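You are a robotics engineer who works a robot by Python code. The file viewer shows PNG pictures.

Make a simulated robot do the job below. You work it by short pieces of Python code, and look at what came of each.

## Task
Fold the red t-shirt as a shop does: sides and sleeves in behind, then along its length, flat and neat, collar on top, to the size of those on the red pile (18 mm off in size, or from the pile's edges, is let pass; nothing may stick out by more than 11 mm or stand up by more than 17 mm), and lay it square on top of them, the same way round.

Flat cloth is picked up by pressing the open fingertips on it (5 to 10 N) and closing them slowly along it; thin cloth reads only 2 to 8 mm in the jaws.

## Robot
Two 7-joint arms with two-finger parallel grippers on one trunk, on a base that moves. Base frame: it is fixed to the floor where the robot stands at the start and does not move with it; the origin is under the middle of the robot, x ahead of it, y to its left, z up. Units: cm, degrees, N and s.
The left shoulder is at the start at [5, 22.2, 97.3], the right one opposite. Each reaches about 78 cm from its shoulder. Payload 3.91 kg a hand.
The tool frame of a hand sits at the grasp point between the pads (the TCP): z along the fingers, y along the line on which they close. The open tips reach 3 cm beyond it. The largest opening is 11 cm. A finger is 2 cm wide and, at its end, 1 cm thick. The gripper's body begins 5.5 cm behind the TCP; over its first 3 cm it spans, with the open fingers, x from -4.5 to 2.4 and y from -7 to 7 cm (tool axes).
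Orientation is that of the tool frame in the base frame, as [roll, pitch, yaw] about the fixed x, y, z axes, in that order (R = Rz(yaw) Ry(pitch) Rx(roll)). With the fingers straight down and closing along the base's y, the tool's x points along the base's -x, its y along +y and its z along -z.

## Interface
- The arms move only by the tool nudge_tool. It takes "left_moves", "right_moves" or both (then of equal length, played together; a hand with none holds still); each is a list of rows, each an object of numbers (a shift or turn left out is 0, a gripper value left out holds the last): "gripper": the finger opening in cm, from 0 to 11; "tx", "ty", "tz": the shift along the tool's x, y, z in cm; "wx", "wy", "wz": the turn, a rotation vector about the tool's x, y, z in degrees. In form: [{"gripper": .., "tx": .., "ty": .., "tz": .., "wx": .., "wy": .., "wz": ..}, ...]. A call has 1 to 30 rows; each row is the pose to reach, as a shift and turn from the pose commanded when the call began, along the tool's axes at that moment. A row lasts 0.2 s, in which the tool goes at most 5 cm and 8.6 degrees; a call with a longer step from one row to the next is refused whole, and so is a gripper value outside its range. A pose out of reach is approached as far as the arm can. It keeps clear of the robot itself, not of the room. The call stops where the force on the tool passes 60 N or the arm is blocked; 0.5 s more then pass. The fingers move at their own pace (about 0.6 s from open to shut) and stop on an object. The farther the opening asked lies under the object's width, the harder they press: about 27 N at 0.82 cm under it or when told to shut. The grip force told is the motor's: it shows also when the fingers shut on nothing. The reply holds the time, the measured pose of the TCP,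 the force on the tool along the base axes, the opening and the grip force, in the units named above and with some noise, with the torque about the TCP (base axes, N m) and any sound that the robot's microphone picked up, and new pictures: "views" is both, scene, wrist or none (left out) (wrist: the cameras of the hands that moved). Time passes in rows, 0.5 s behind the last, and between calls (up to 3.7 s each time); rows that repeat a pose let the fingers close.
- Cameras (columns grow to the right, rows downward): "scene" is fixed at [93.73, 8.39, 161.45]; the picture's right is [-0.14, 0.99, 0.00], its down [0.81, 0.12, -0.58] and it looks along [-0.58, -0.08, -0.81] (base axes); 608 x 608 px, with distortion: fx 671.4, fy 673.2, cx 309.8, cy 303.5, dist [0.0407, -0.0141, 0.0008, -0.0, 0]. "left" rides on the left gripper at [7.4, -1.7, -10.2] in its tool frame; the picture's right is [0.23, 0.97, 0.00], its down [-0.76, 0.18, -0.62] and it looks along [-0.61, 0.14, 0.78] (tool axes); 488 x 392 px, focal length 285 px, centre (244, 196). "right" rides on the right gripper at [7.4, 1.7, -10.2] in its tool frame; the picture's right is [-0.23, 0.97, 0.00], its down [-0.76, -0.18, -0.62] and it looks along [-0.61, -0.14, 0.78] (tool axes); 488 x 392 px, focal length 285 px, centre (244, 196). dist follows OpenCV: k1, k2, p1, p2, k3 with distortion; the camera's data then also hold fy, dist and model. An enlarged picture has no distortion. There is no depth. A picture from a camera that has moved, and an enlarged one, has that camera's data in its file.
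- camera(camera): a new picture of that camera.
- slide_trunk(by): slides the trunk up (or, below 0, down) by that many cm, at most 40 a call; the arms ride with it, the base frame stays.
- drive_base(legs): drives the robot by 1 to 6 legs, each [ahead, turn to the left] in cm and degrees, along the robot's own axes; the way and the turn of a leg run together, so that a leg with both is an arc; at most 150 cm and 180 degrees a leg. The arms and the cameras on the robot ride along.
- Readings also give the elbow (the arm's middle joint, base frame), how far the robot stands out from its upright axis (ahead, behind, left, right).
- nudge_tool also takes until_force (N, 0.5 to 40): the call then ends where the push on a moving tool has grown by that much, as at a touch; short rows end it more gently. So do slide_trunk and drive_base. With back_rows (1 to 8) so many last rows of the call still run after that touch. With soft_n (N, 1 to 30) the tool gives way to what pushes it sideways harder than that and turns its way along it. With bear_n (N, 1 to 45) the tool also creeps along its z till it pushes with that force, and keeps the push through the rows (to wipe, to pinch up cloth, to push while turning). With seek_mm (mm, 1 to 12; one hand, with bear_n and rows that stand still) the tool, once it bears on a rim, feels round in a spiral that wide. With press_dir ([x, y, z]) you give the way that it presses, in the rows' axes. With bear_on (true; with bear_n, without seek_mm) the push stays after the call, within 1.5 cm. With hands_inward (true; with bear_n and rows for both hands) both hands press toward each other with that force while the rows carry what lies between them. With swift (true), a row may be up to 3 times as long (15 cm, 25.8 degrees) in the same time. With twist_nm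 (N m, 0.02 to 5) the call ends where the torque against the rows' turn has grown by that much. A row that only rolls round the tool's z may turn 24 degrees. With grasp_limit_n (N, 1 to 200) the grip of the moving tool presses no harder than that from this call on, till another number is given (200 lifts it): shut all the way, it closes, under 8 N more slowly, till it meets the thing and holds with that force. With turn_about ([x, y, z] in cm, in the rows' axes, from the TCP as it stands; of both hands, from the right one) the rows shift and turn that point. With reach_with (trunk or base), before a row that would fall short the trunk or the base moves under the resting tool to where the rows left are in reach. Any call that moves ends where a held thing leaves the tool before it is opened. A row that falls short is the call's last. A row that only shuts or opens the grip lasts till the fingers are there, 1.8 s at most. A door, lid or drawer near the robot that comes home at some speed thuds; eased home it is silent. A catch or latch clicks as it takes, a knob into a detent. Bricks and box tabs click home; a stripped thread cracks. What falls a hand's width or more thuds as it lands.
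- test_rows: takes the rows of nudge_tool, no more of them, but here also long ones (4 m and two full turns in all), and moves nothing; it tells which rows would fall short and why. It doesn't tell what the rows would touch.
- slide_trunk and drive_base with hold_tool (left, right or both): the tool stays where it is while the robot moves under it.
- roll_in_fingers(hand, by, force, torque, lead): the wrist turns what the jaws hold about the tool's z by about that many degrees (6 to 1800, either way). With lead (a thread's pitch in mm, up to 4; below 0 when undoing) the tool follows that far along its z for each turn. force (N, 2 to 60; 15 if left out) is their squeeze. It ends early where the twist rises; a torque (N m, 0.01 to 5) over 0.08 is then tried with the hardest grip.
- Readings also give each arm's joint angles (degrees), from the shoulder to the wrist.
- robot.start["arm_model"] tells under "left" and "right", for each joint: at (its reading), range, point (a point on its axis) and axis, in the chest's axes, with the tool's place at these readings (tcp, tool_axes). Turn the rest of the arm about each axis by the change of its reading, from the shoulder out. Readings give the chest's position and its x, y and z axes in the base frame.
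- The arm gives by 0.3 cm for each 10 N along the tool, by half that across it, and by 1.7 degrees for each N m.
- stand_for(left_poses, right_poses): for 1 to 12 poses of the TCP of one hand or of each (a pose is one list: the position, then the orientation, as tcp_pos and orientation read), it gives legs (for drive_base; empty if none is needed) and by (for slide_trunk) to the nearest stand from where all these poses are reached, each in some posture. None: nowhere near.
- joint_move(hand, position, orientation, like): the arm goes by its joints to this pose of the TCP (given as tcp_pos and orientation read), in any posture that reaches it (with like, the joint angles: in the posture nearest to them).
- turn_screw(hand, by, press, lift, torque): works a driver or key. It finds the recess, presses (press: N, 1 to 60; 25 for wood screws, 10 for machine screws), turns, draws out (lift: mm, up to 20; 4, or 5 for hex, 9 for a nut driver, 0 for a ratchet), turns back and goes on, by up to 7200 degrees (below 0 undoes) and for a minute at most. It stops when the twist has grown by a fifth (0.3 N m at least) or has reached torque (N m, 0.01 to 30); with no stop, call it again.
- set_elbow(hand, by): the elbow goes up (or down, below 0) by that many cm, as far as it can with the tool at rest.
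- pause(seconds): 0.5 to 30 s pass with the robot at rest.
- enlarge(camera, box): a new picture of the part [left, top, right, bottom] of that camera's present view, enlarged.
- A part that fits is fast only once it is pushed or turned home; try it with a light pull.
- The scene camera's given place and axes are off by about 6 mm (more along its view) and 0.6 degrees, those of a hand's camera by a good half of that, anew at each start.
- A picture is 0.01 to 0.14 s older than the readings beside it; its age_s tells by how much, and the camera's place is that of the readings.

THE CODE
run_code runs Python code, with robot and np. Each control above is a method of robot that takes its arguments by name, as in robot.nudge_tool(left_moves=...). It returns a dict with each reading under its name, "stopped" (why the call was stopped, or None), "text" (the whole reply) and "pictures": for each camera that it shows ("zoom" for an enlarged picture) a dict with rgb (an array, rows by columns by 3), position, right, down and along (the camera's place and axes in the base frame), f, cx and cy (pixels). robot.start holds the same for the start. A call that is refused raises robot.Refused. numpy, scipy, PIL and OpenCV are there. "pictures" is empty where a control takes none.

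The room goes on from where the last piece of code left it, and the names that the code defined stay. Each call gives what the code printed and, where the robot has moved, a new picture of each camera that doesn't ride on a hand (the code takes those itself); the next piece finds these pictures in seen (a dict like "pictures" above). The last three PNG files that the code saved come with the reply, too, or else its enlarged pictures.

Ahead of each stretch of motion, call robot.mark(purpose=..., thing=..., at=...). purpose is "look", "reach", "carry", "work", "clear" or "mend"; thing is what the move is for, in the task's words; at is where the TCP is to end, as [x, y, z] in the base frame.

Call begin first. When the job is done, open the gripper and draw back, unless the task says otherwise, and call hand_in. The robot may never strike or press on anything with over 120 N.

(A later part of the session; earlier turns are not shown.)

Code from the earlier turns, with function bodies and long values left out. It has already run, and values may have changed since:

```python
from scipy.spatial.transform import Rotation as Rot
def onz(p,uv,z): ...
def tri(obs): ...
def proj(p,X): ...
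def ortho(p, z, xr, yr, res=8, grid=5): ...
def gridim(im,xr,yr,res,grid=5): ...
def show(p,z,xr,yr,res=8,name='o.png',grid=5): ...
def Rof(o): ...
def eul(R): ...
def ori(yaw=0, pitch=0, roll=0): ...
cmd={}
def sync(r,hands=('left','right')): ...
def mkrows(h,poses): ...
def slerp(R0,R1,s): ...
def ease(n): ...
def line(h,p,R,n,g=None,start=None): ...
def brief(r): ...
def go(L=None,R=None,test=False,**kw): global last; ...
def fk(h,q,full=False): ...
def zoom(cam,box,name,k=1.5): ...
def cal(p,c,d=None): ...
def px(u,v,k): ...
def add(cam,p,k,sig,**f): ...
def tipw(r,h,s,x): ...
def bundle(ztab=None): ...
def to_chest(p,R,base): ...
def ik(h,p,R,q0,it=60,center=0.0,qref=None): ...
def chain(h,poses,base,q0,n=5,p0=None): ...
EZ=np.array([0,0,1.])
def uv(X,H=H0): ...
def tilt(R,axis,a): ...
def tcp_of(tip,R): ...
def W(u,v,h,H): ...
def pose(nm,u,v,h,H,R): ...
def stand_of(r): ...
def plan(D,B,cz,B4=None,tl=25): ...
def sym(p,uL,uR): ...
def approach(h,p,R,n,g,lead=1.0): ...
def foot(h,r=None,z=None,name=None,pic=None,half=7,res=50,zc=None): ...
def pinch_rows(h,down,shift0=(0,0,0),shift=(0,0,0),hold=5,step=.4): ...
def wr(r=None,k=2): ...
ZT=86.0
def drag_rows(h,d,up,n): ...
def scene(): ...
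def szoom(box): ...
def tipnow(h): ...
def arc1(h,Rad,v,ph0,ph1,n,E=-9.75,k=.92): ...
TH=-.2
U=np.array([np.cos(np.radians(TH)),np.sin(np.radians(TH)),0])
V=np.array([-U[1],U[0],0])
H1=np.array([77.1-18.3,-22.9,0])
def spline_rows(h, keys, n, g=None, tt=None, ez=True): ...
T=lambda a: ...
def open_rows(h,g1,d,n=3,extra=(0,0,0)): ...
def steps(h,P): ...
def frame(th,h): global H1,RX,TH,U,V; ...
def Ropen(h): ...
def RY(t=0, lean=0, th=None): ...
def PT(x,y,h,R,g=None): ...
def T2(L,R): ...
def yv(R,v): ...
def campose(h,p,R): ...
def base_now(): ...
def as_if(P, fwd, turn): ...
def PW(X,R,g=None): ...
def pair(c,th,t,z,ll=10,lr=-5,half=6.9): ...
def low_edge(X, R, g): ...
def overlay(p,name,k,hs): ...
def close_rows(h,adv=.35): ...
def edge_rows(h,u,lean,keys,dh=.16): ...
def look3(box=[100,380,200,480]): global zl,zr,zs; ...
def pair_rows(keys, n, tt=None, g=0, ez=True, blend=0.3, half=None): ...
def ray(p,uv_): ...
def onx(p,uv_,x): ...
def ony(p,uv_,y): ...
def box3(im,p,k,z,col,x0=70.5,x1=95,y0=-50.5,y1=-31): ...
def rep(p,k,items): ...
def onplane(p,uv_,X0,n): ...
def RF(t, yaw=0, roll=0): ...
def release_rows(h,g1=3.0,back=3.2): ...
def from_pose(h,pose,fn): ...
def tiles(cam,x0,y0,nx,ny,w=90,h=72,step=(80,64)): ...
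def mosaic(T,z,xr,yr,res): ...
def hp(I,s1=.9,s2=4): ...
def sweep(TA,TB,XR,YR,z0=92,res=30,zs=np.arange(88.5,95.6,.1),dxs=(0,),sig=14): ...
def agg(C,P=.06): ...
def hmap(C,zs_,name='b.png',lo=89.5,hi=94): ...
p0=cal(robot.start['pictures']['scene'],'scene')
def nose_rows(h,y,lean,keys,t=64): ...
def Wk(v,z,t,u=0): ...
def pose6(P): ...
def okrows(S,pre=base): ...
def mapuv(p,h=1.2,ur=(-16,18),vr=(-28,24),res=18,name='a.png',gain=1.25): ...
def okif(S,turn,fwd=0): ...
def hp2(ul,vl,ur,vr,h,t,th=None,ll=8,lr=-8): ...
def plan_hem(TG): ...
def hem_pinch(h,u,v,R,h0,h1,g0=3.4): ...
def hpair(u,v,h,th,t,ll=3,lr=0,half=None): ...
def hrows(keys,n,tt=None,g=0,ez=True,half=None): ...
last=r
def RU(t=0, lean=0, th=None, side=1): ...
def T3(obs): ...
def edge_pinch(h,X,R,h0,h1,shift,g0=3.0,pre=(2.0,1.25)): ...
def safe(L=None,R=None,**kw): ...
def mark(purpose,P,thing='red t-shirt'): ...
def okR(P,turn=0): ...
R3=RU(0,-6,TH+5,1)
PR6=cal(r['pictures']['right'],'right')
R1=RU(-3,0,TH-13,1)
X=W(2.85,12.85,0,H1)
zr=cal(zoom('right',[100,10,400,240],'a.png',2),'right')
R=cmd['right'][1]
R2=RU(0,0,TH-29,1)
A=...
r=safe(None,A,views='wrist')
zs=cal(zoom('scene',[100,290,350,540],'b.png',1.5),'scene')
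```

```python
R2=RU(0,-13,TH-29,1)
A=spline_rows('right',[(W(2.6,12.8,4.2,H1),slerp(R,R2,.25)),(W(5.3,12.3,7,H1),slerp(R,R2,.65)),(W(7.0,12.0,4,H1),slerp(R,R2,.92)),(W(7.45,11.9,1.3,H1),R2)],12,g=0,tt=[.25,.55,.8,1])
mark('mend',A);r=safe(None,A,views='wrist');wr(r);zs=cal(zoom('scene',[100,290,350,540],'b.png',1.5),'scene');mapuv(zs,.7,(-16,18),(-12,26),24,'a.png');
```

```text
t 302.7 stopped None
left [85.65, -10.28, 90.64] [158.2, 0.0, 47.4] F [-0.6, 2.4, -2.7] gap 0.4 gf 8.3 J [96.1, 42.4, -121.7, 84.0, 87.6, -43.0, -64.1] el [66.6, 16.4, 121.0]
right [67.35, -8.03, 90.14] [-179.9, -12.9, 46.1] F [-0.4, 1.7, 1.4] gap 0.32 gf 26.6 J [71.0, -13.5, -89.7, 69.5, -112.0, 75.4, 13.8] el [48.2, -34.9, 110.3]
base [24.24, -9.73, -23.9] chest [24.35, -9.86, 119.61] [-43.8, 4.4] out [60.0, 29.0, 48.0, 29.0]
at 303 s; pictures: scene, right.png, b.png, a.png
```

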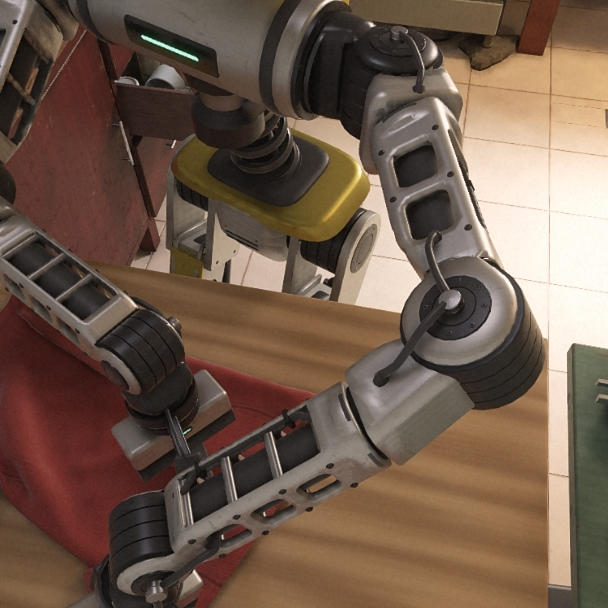

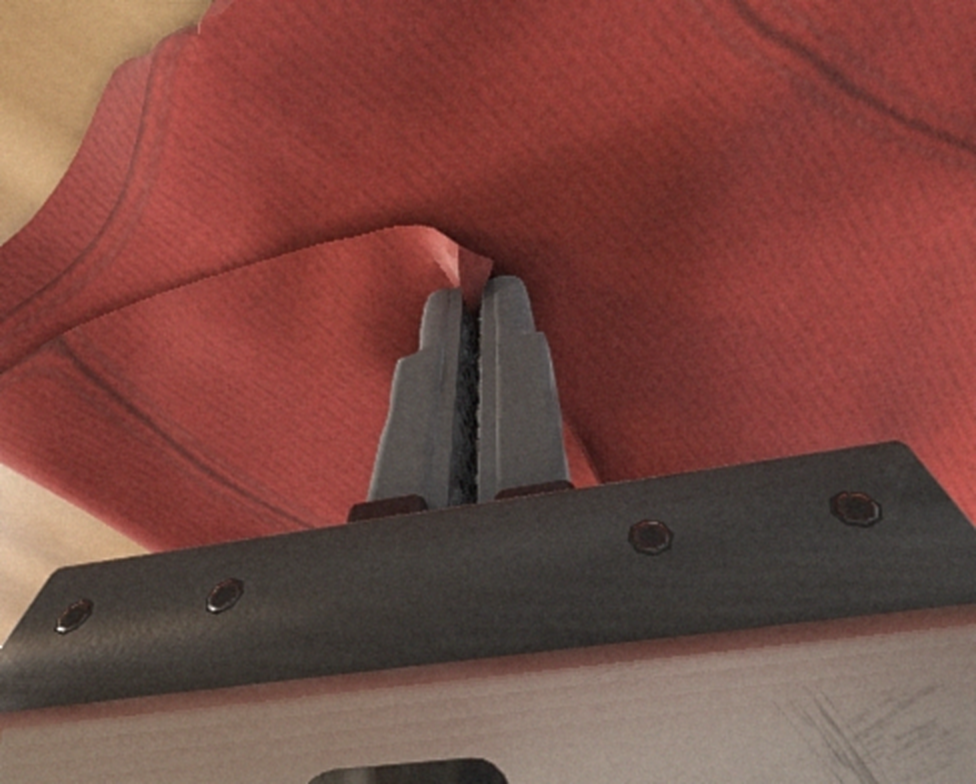

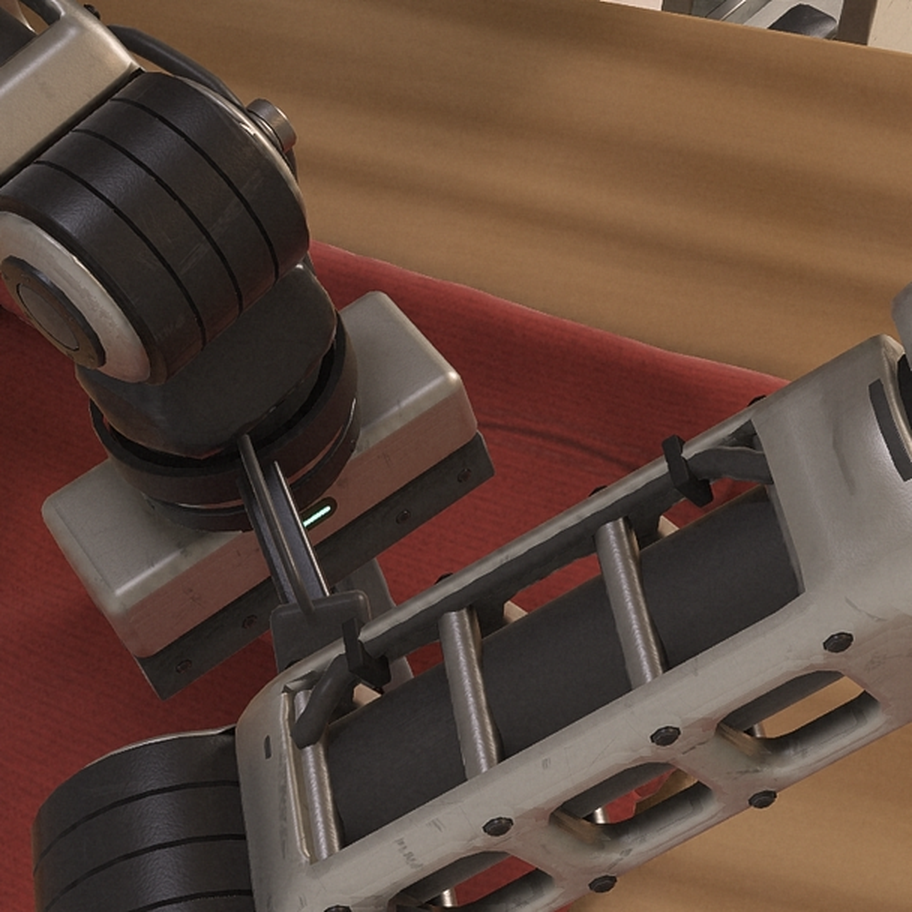

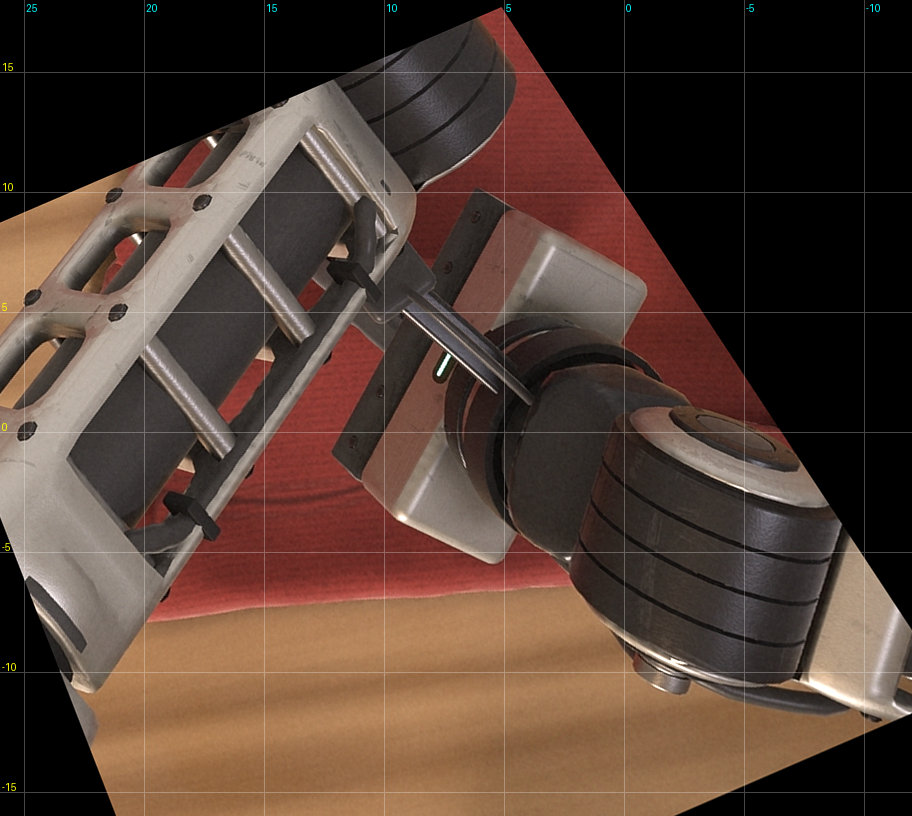

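```python
PR7=cal(r['pictures']['right'],'right');mapuv(PR7,.6,(-12,22),(-4,26),26,'a.png',1.1)
for nm,a,b in [('seam',(200,462),(530,427))]: pass
print('fold edge scene',[[uv(onz(zs,px(*q,1.5),ZT+hh),H1).round(1) for hh in (.7,1.5)] for q in [(320,243),(500,298),(660,350),(780,380)]])
print('fold edge right',[[uv(onz(PR7,px(*q,2),ZT+hh),H1).round(1) for hh in (.7,1.5)] for q in [(0,465),(80,510),(155,548)]])
print('seam scene',[[uv(onz(zs,px(*q,1.5),ZT+hh),H1).round(1) for hh in (.7,1.5)] for q in [(485,424),(560,436),(628,467)]])
print('seam right',[[uv(onz(PR7,px(*q,2),ZT+hh),H1).round(1) for hh in (.7,1.5)] for q in [(62,345),(130,420),(220,475),(310,522)]])
```

```text
fold edge scene [[array([-6.4,  2.6]), array([-6. ,  2.9])], [array([-6.9,  9.4]), array([-6.5,  9.7])], [array([-7.2, 15.3]), array([-6.9, 15.5])], [array([-7.8, 19.6]), array([-7.4, 19.7])]]
fold edge right [[array([-8.1, 18.3]), array([-7.1, 18.1])], [array([-7.7, 15.6]), array([-6.6, 15.5])], [array([-7. , 12.9]), array([-6.1, 13. ])]]
seam scene [[array([-2.4, 11.1]), array([-2. , 11.4])], [array([-3. , 13.6]), array([-2.6, 13.8])], [array([-2.8, 16.2]), array([-2.5, 16.4])]]
seam right [[array([-2.6, 19.1]), array([-1.8, 18.9])], [array([-3.2, 16.4]), array([-2.4, 16.3])], [array([-2.7, 13.3]), array([-1.9, 13.4])], [array([-1.9, 10.2]), array([-1.1, 10.4])]]
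at 303 s; pictures: a.png
```

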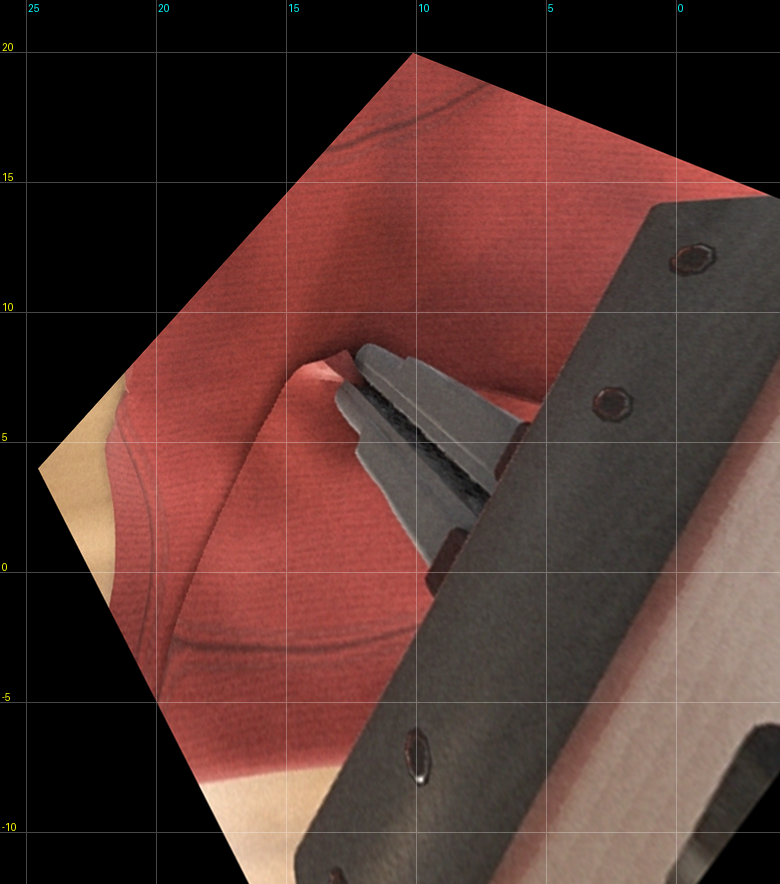

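```python
sync(last)
tl=tipnow('left');A=spline_rows('left',[(tl+U*2.2+V*.2,cmd['left'][1]),(tl+U*2.4+V*.2-EZ*.3,cmd['left'][1])],9,g=0,tt=[.55,1])
B=spline_rows('right',[(W(7.7,11.9,4,H1),R2),(W(9.1,11.7,1.2,H1),R2)],9,g=0,tt=[.45,1])
mark('mend',B);r=safe(A,B,views='wrist');PR7=cal(r['pictures']['right'],'right');mapuv(PR7,.6,(-12,22),(-4,26),26,'a.png',1.1);wr(r);zs=cal(zoom('scene',[100,290,350,540],'b.png',1.5),'scene')
```

```text
t 304.8 stopped None
left [88.04, -10.76, 90.35] [158.2, 0.0, 47.4] F [-0.7, 2.5, -0.4] gap 0.4 gf 8.7 J [93.3, 39.6, -119.1, 75.9, 92.0, -43.8, -70.8] el [67.0, 14.9, 120.0]
right [68.84, -8.75, 90.14] [179.8, -13.2, 46.2] F [-2.1, 0.8, 2.2] gap 0.32 gf 27.1 J [71.4, -14.0, -89.3, 65.9, -111.3, 74.5, 10.7] el [48.3, -34.7, 110.6]
base [24.24, -9.73, -23.9] chest [24.35, -9.87, 119.61] [-43.8, 4.4] out [62.0, 29.0, 47.0, 29.0]
at 305 s; pictures: scene, left.png, right.png, b.png
```

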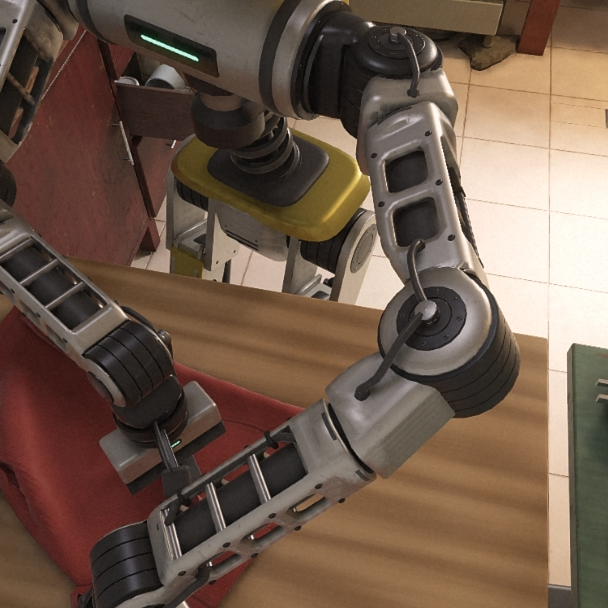

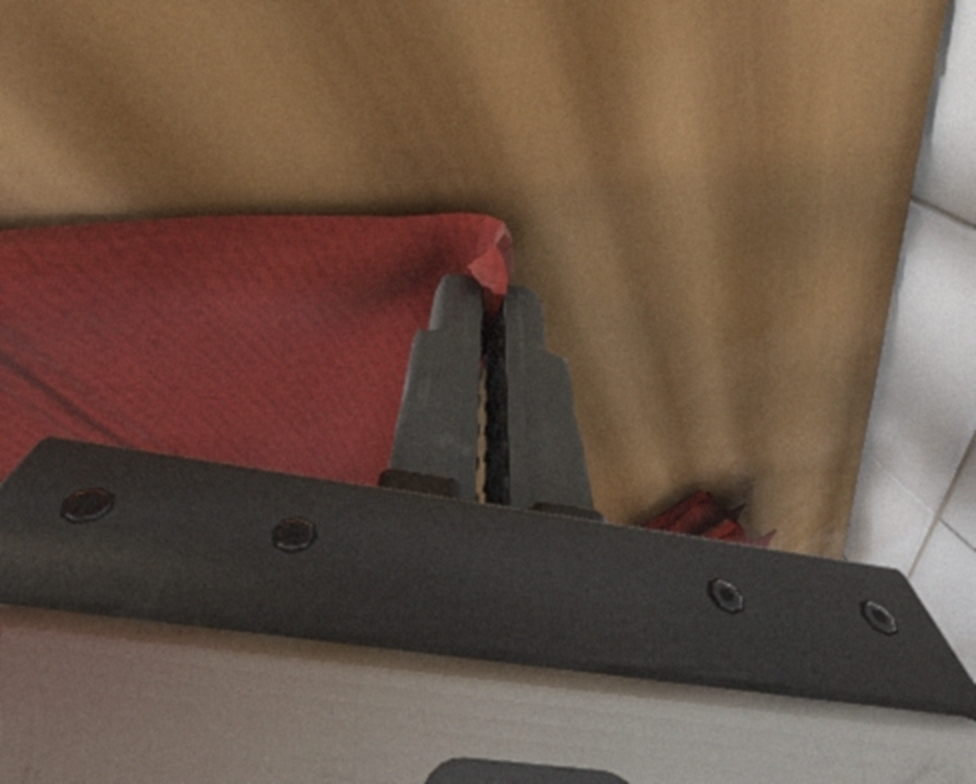

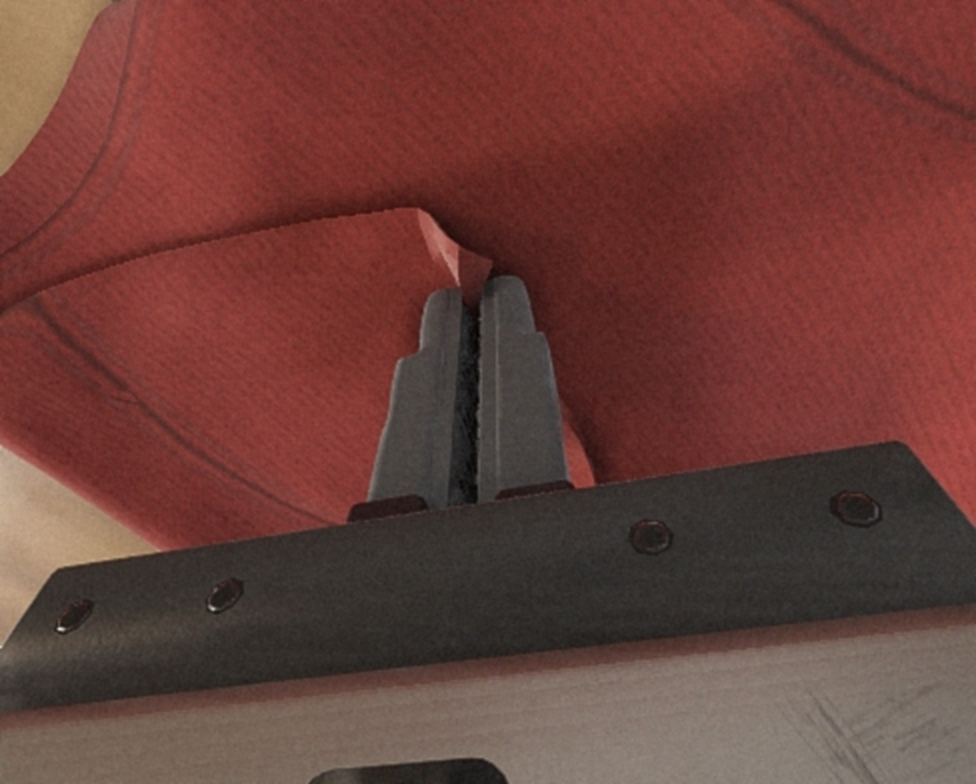

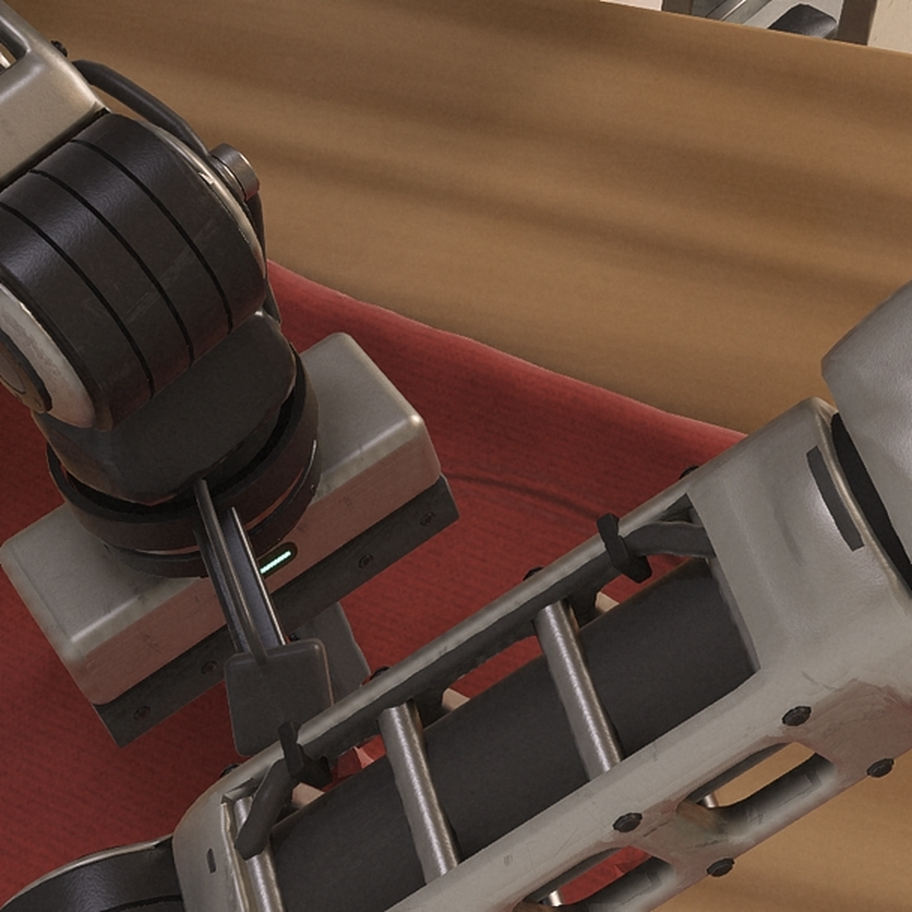

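```python
def P2(p,Q,k,hs=(.5,1.0,1.5)): return [[tuple(uv(onz(p,px(*q,k),ZT+hh),H1).round(1)) for hh in hs] for q in Q]
print('fold scene',P2(zs,[(270,260),(450,337),(610,393),(740,433)],1.5))
print('fold right',P2(PR7,[(0,443),(80,497),(160,549)],2))
print('seam scene',P2(zs,[(447,477),(530,489),(600,520)],1.5))
print('seam right',P2(PR7,[(36,302),(130,400),(230,468),(330,521)],2))
print('band',P2(PR7,[(138,0),(128,100),(90,190),(0,262)],2,(.4,)))
print('far seam',P2(PR7,[(778,0),(870,70),(975,120)],2,(.3,.8)))
mapuv(PR7,.5,(-12,22),(-4,26),26,'a.png',1.1)
for a in (-9,-6,-3,0): print(a,[uv(onz(PL,(0,0),ZT),H1)] if 0 else '')
# flat dims from the start picture
F=lambda q:onz(p0,q,86.3)
A0=F((184/1.5,538/1.5));B0=F((519/1.5,598/1.5));N0=F((767/1.5,804/1.5));ax=(B0-A0)/np.linalg.norm(B0-A0);nx=np.array([ax[1],-ax[0],0])
for nm,q in [('hem corner',(184,538)),('armpit',(519,598)),('cuff low',(508,555)),('cuff tip',(634,517)),('arm top',(711,668)),('seam mid',(640,665)),('band end',(747,792))]:
    X=F((q[0]/1.5,q[1]/1.5))-N0;print(nm,round(5.85-X@nx,1),round(-X@ax,1))
```

```text
fold scene [[(-5.1, 1.2), (-4.9, 1.4), (-4.7, 1.6)], [(-4.9, 8.4), (-4.7, 8.6), (-4.5, 8.8)], [(-5.2, 14.4), (-4.9, 14.6), (-4.7, 14.7)], [(-5.5, 19.1), (-5.3, 19.2), (-5.1, 19.3)]]
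fold right [[(-5.8, 18.4), (-5.2, 18.3), (-4.6, 18.2)], [(-5.7, 15.6), (-5.0, 15.5), (-4.4, 15.5)], [(-5.4, 12.5), (-4.8, 12.5), (-4.2, 12.6)]]
seam scene [[(-0.2, 10.8), (-0.0, 10.9), (0.2, 11.1)], [(-0.9, 13.5), (-0.7, 13.6), (-0.5, 13.8)], [(-0.8, 16.1), (-0.6, 16.2), (-0.4, 16.3)]]
seam right [[(-0.5, 20.1), (-0.0, 19.9), (0.4, 19.7)], [(-1.1, 16.5), (-0.6, 16.4), (-0.2, 16.4)], [(-0.7, 12.9), (-0.2, 13.0), (0.2, 13.0)], [(0.2, 9.4), (0.7, 9.6), (1.1, 9.7)]]
band [[(8.0, 22.2)], [(6.0, 21.2)], [(3.4, 20.7)], [(-0.3, 21.4)]]
far seam [[(18.7, 12.5), (18.5, 12.6)], [(19.6, 10.0), (19.4, 10.1)], [(20.9, 7.4), (20.7, 7.6)]]
-9 
-6 
-3 
0 
hem corner 18.7 49.6
armpit 18.7 20.5
cuff low 22.5 22.0
cuff tip 28.4 11.9
arm top 15.6 4.5
seam mid 14.8 10.1
band end 6.4 1.5
at 305 s; pictures: a.png
```

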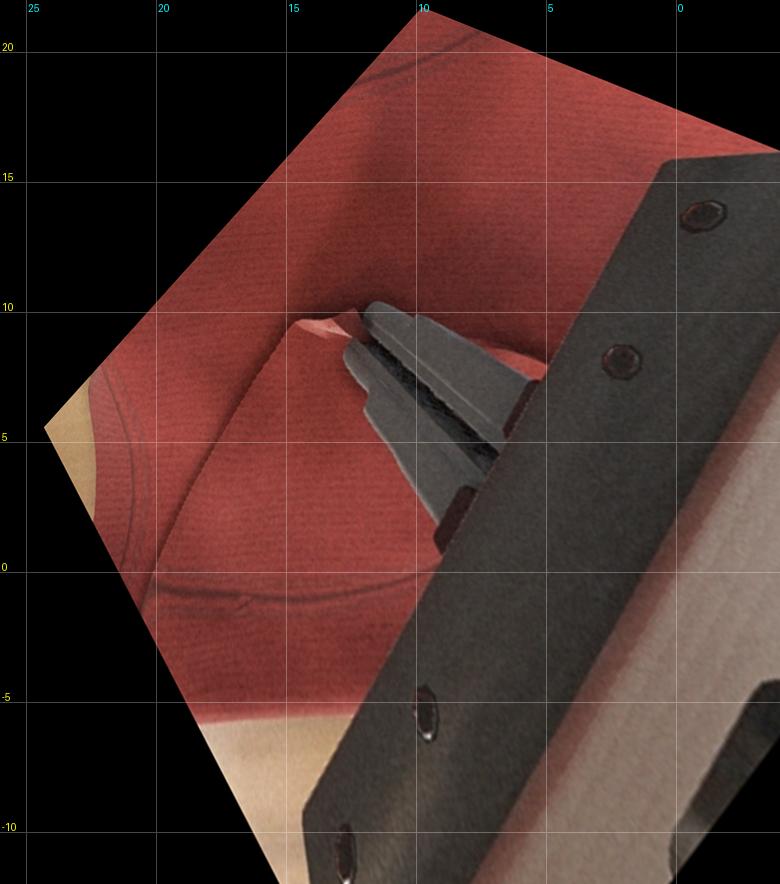

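```python
sync(last,['right'])
B=spline_rows('right',[(W(9.8,11.7,3.6,H1),R2),(W(11.2,11.5,.95,H1),R2)],7,g=0,tt=[.45,1])
p,R,_=B[-1];d=Rot.from_euler('z',-29,degrees=True).apply(U)
B+=[(p+d*.45,R,1.4),(p+d*1.2,R,2.4),(p+d*2.3+EZ*.1,R,2.4),(p+d*3.2+EZ*.7,R,2.4)]
R3=RU(12,-5,TH-20,1)
B+=from_pose('right',B[-1],lambda:spline_rows('right',[(W(13,8,7,H1),slerp(R,R3,.3)),(W(7,-6,18,H1),slerp(R,R3,.8)),(W(3,-16,20,H1),R3)],15,g=3.0,tt=[.25,.68,1]))
mark('mend',B);r=safe(None,B,views='wrist');PR8=cal(r['pictures']['right'],'right');wr(r);zs=cal(zoom('scene',[0,260,348,608],'b.png',1.5),'scene')
```

```text
t 310.7 stopped None
left [88.06, -10.76, 90.38] [158.2, 0.0, 47.4] F [-0.3, 3.8, -2.3] gap 0.4 gf 9.0 J [93.6, 39.8, -119.1, 76.1, 92.1, -44.0, -70.8] el [67.0, 15.0, 119.9]
right [55.67, -33.29, 108.91] [168.3, -5.2, 56.0] F [-1.2, 2.0, 0.3] gap 3.04 gf 0.0 J [92.8, 35.0, -76.2, 120.4, -92.4, 98.1, 5.2] el [37.01, -56.6, 121.1]
base [24.24, -9.73, -23.9] chest [24.36, -9.86, 119.4] [-43.8, 4.4] out [62.0, 29.0, 47.0, 44.0]
at 311 s; pictures: scene, right.png, b.png
```

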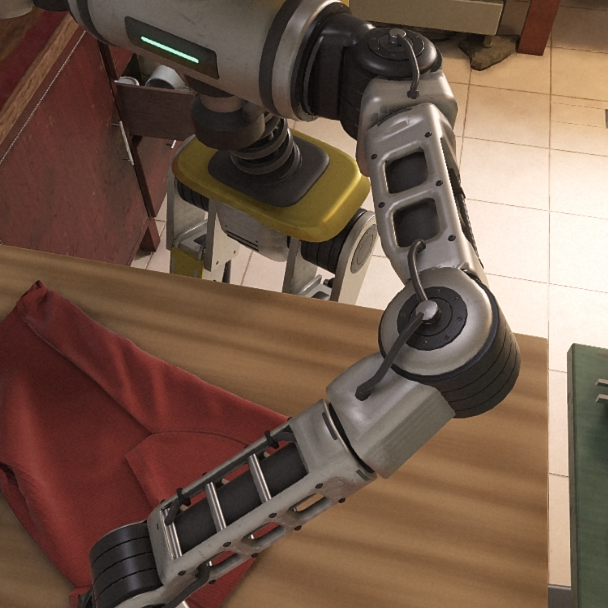

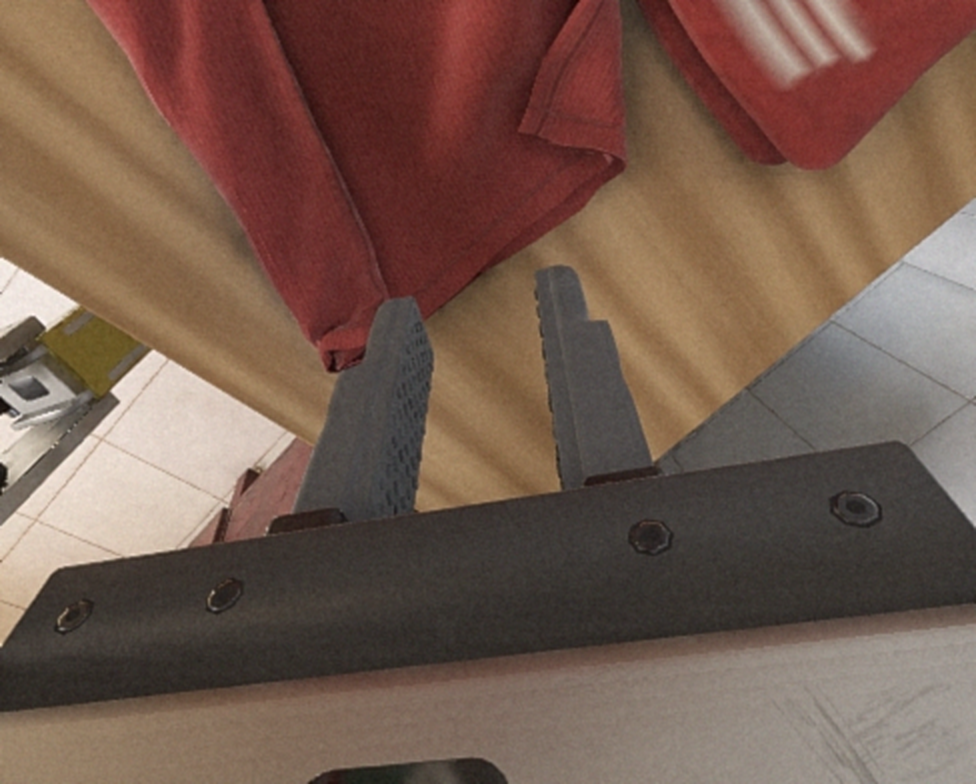

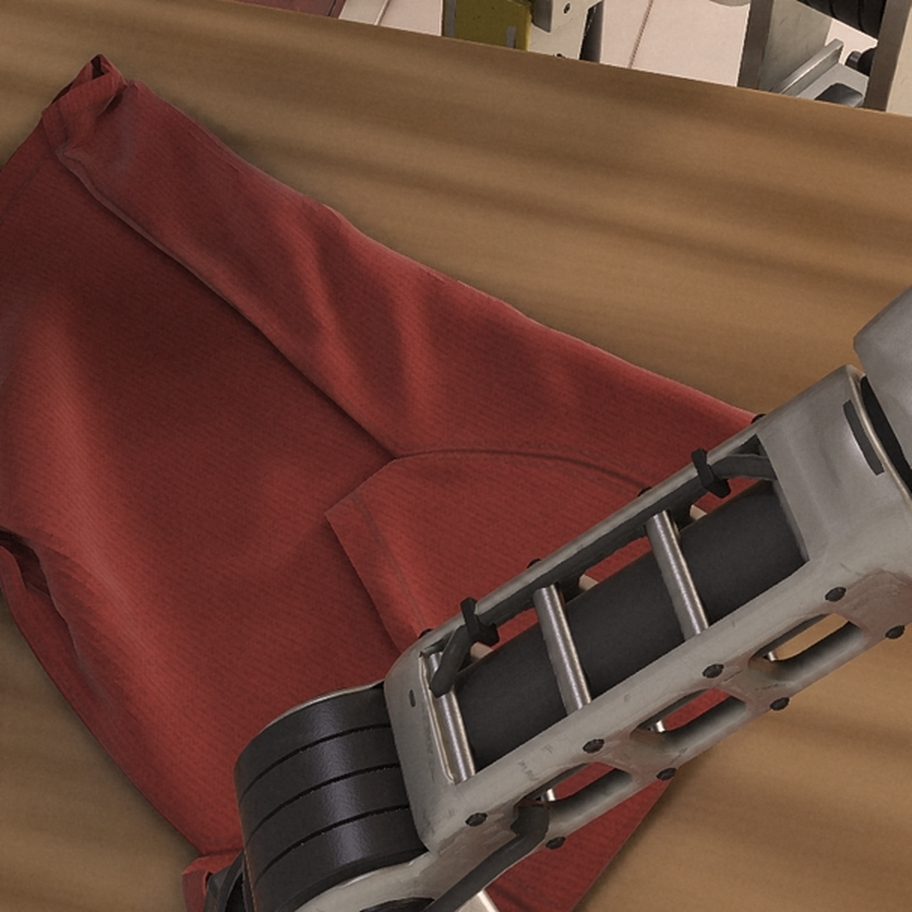

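```python
a=mapuv(zs,.7,(-13,24),(-27,24),18,'a.png')
zr=cal(zoom('right',[120,0,330,200],'c.png',2),'right');mapuv(zr,.6,(-13,22),(-28,-4),26,'b.png',1.15);
```

```text
at 311 s; pictures: a.png, c.png, b.png
```

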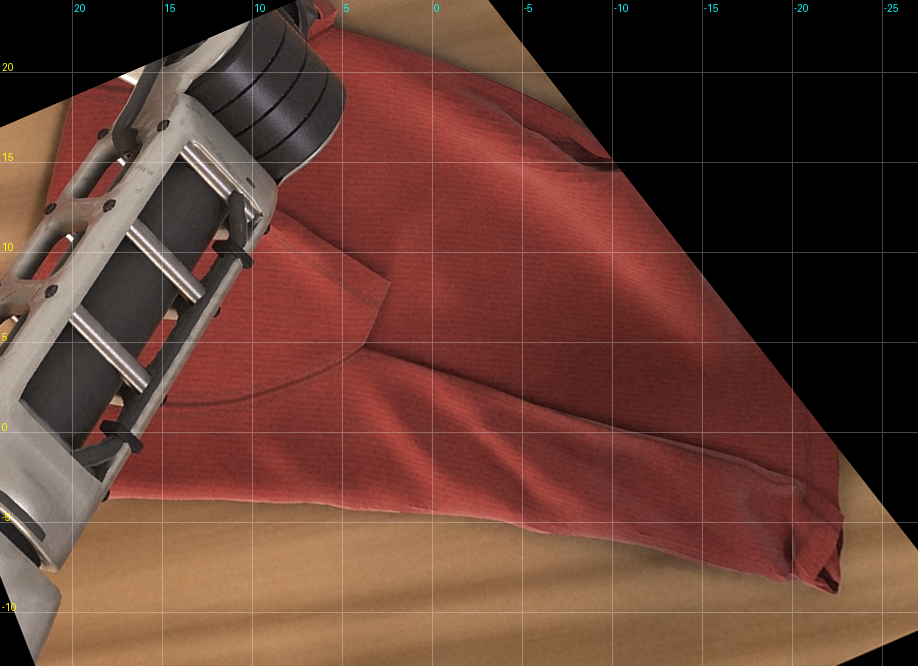

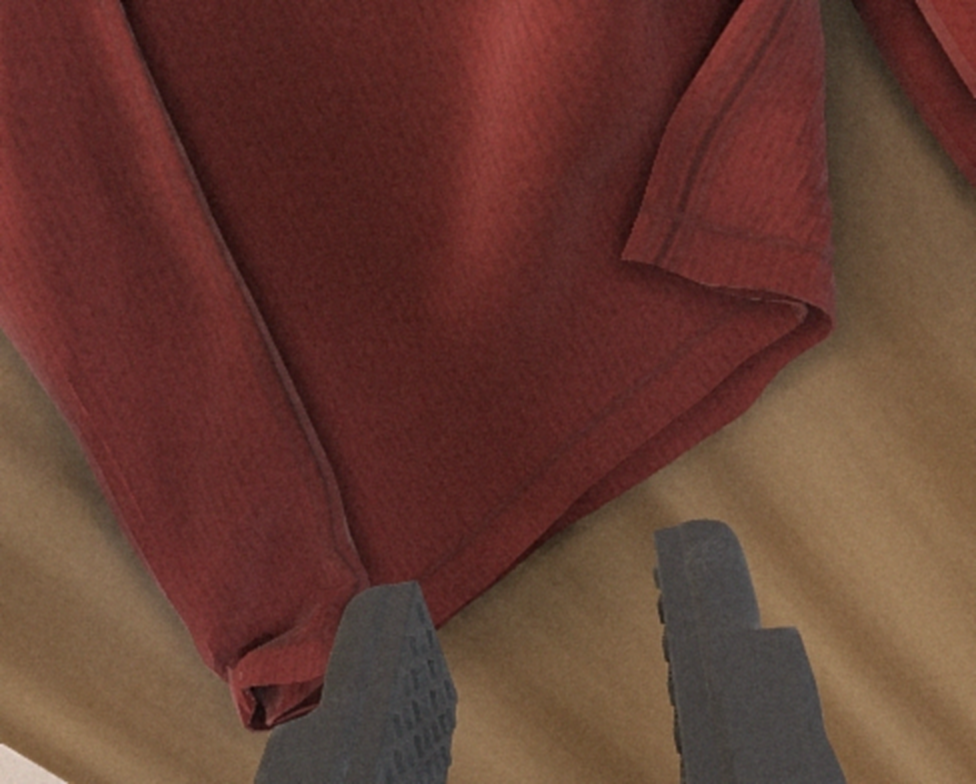

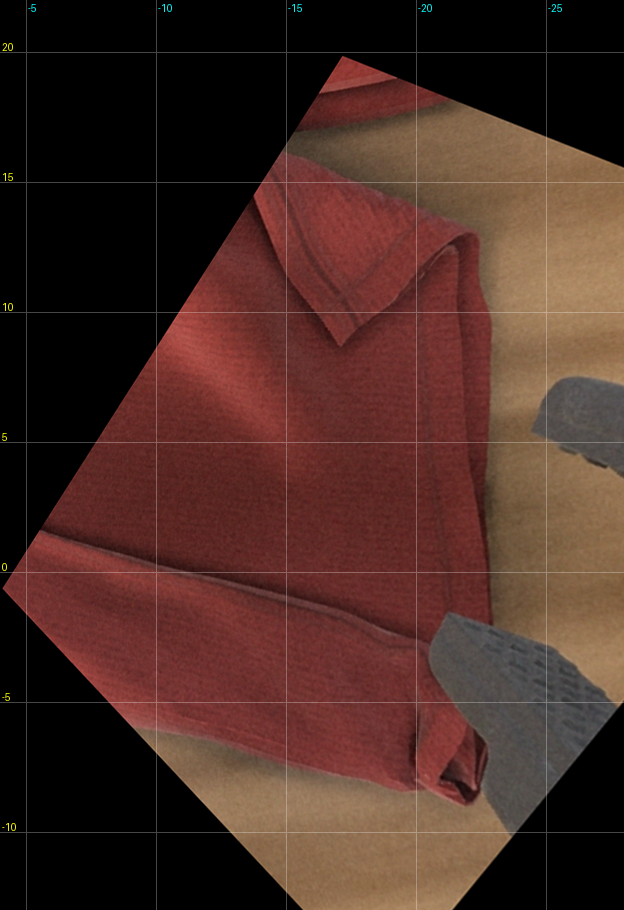

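```python
sync(last,['right'])
R=cmd['right'][1];R1=RU(0,0,TH-20,1)
B=spline_rows('right',[(W(-1.5,-18.5,9,H1),slerp(R,R1,.7)),(W(-3.3,-19.3,3.6,H1),R1)],8,g=3.0,tt=[.62,1])
mark('mend',B);r=safe(None,B)
zr=cal(zoom('right',[130,10,370,210],'a.png',2),'right');overlay(zr,'a.png',2,['right']);zs=cal(zoom('scene',[0,260,120,380],'b.png',1.5),'scene');mapuv(zr,.8,(-11,5),(-27,-14),50,'c.png',1.1);
```

```text
t 312.8 stopped None
left [88.06, -10.75, 90.35] [158.2, 0.0, 47.4] F [-0.7, 3.5, -2.5] gap 0.4 gf 8.7 J [93.6, 39.7, -119.1, 76.1, 92.0, -44.0, -70.8] el [67.0, 15.0, 119.9]
right [49.33, -34.93, 92.6] [180.0, 0.3, 55.1] F [-2.0, -0.8, 2.0] gap 3.04 gf 0.1 J [73.7, 43.0, -89.2, 125.2, -105.7, 88.8, 3.5] el [32.7, -58.4, 112.9]
base [24.24, -9.73, -23.9] chest [24.37, -9.85, 119.4] [-43.8, 4.4] out [62.0, 29.0, 47.0, 47.0]
at 313 s; pictures: scene, a.png, b.png, c.png
```

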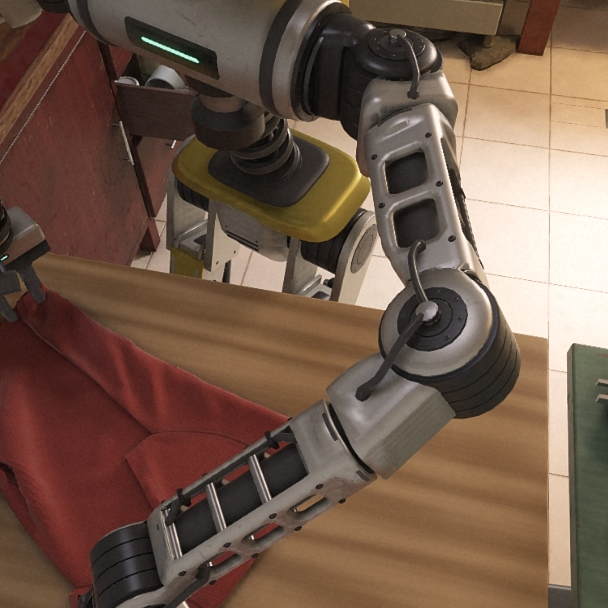

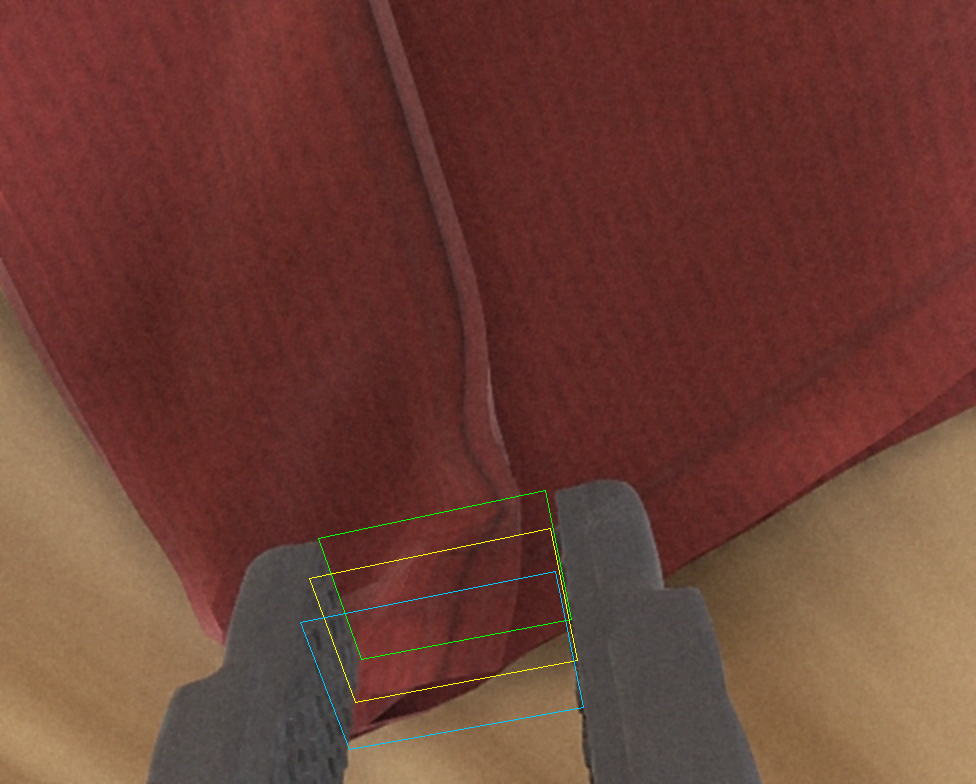

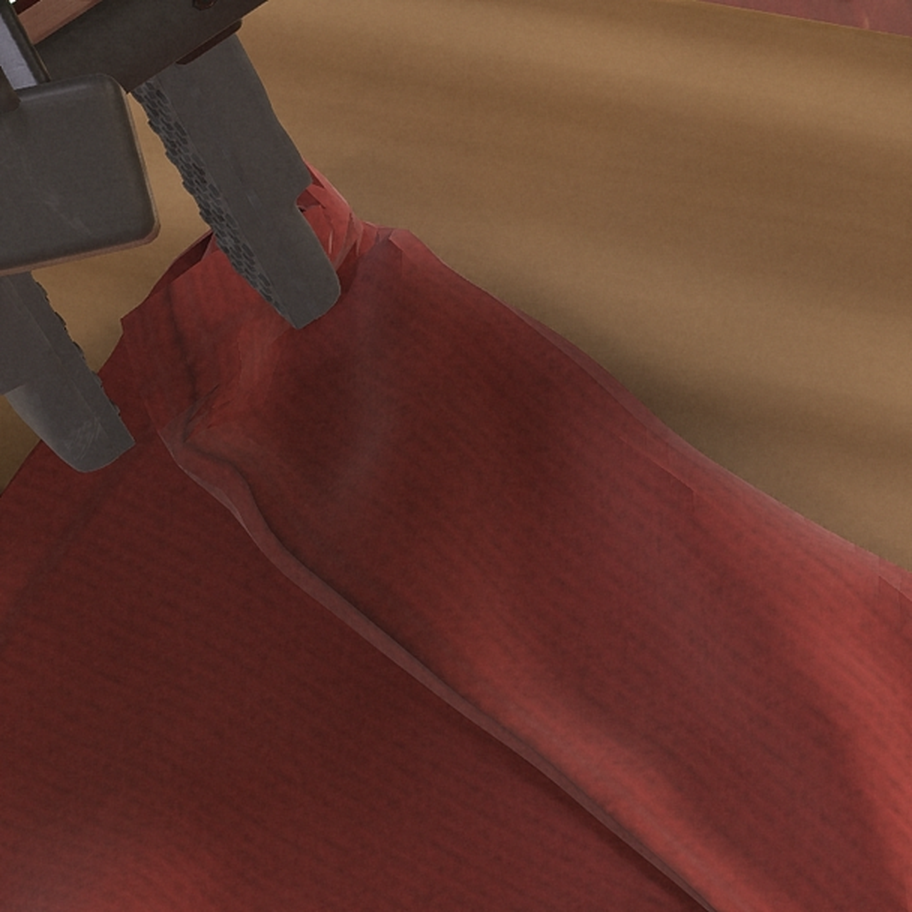

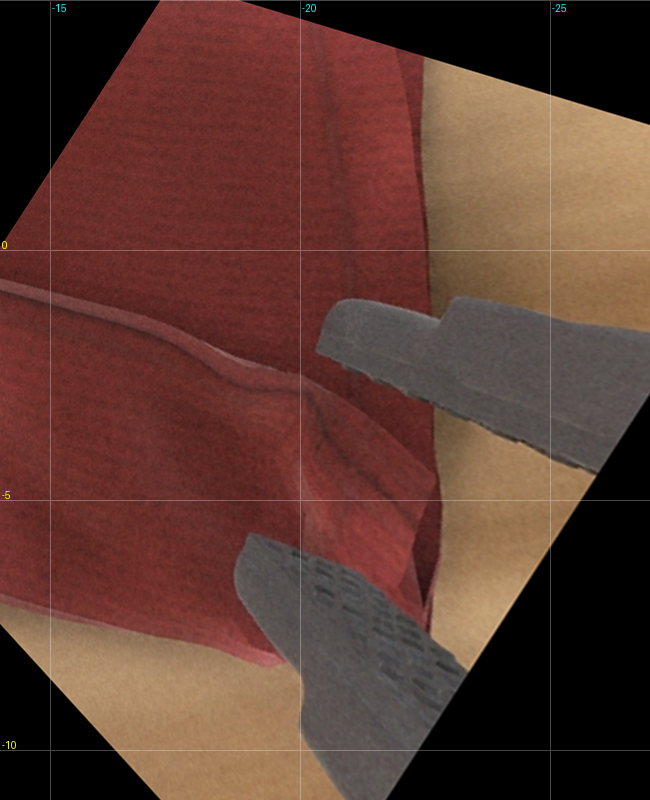

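```python
sync(last,['right'])
R1=RU(-3,0,TH-31,1);d=Rot.from_euler('z',-31,degrees=True).apply(U);X=W(-3.95,-20.6,0,H1)
A=spline_rows('right',[(X+EZ*2.2,R1)],3,g=3.0,ez=False)
A+=edge_pinch('right',X,R1,.58,.47,-d*.45,pre=(1.2,))
mark('mend',A);r=safe(None,A)
zr=cal(zoom('right',[130,10,370,210],'a.png',2),'right');overlay(zr,'a.png',2,['right']);zs=cal(zoom('scene',[0,260,120,380],'b.png',1.5),'scene')
```

```text
t 317.5 stopped None
left [88.04, -10.75, 90.36] [158.2, 0.0, 47.4] F [-1.4, 2.4, -2.5] gap 0.4 gf 8.9 J [93.4, 39.7, -119.1, 76.0, 92.0, -43.8, -70.8] el [67.0, 14.9, 120.0]
right [48.2, -35.85, 89.56] [-177.2, -0.1, 43.8] F [0.1, 0.4, 6.4] gap 0.32 gf 27.5 J [69.4, 46.1, -90.9, 123.6, -107.9, 84.3, 10.7] el [30.8, -58.9, 111.8]
base [24.24, -9.73, -23.9] chest [24.35, -9.85, 119.57] [-43.8, 4.4] out [62.0, 29.0, 47.0, 48.0]
at 318 s; pictures: scene, a.png, b.png
```

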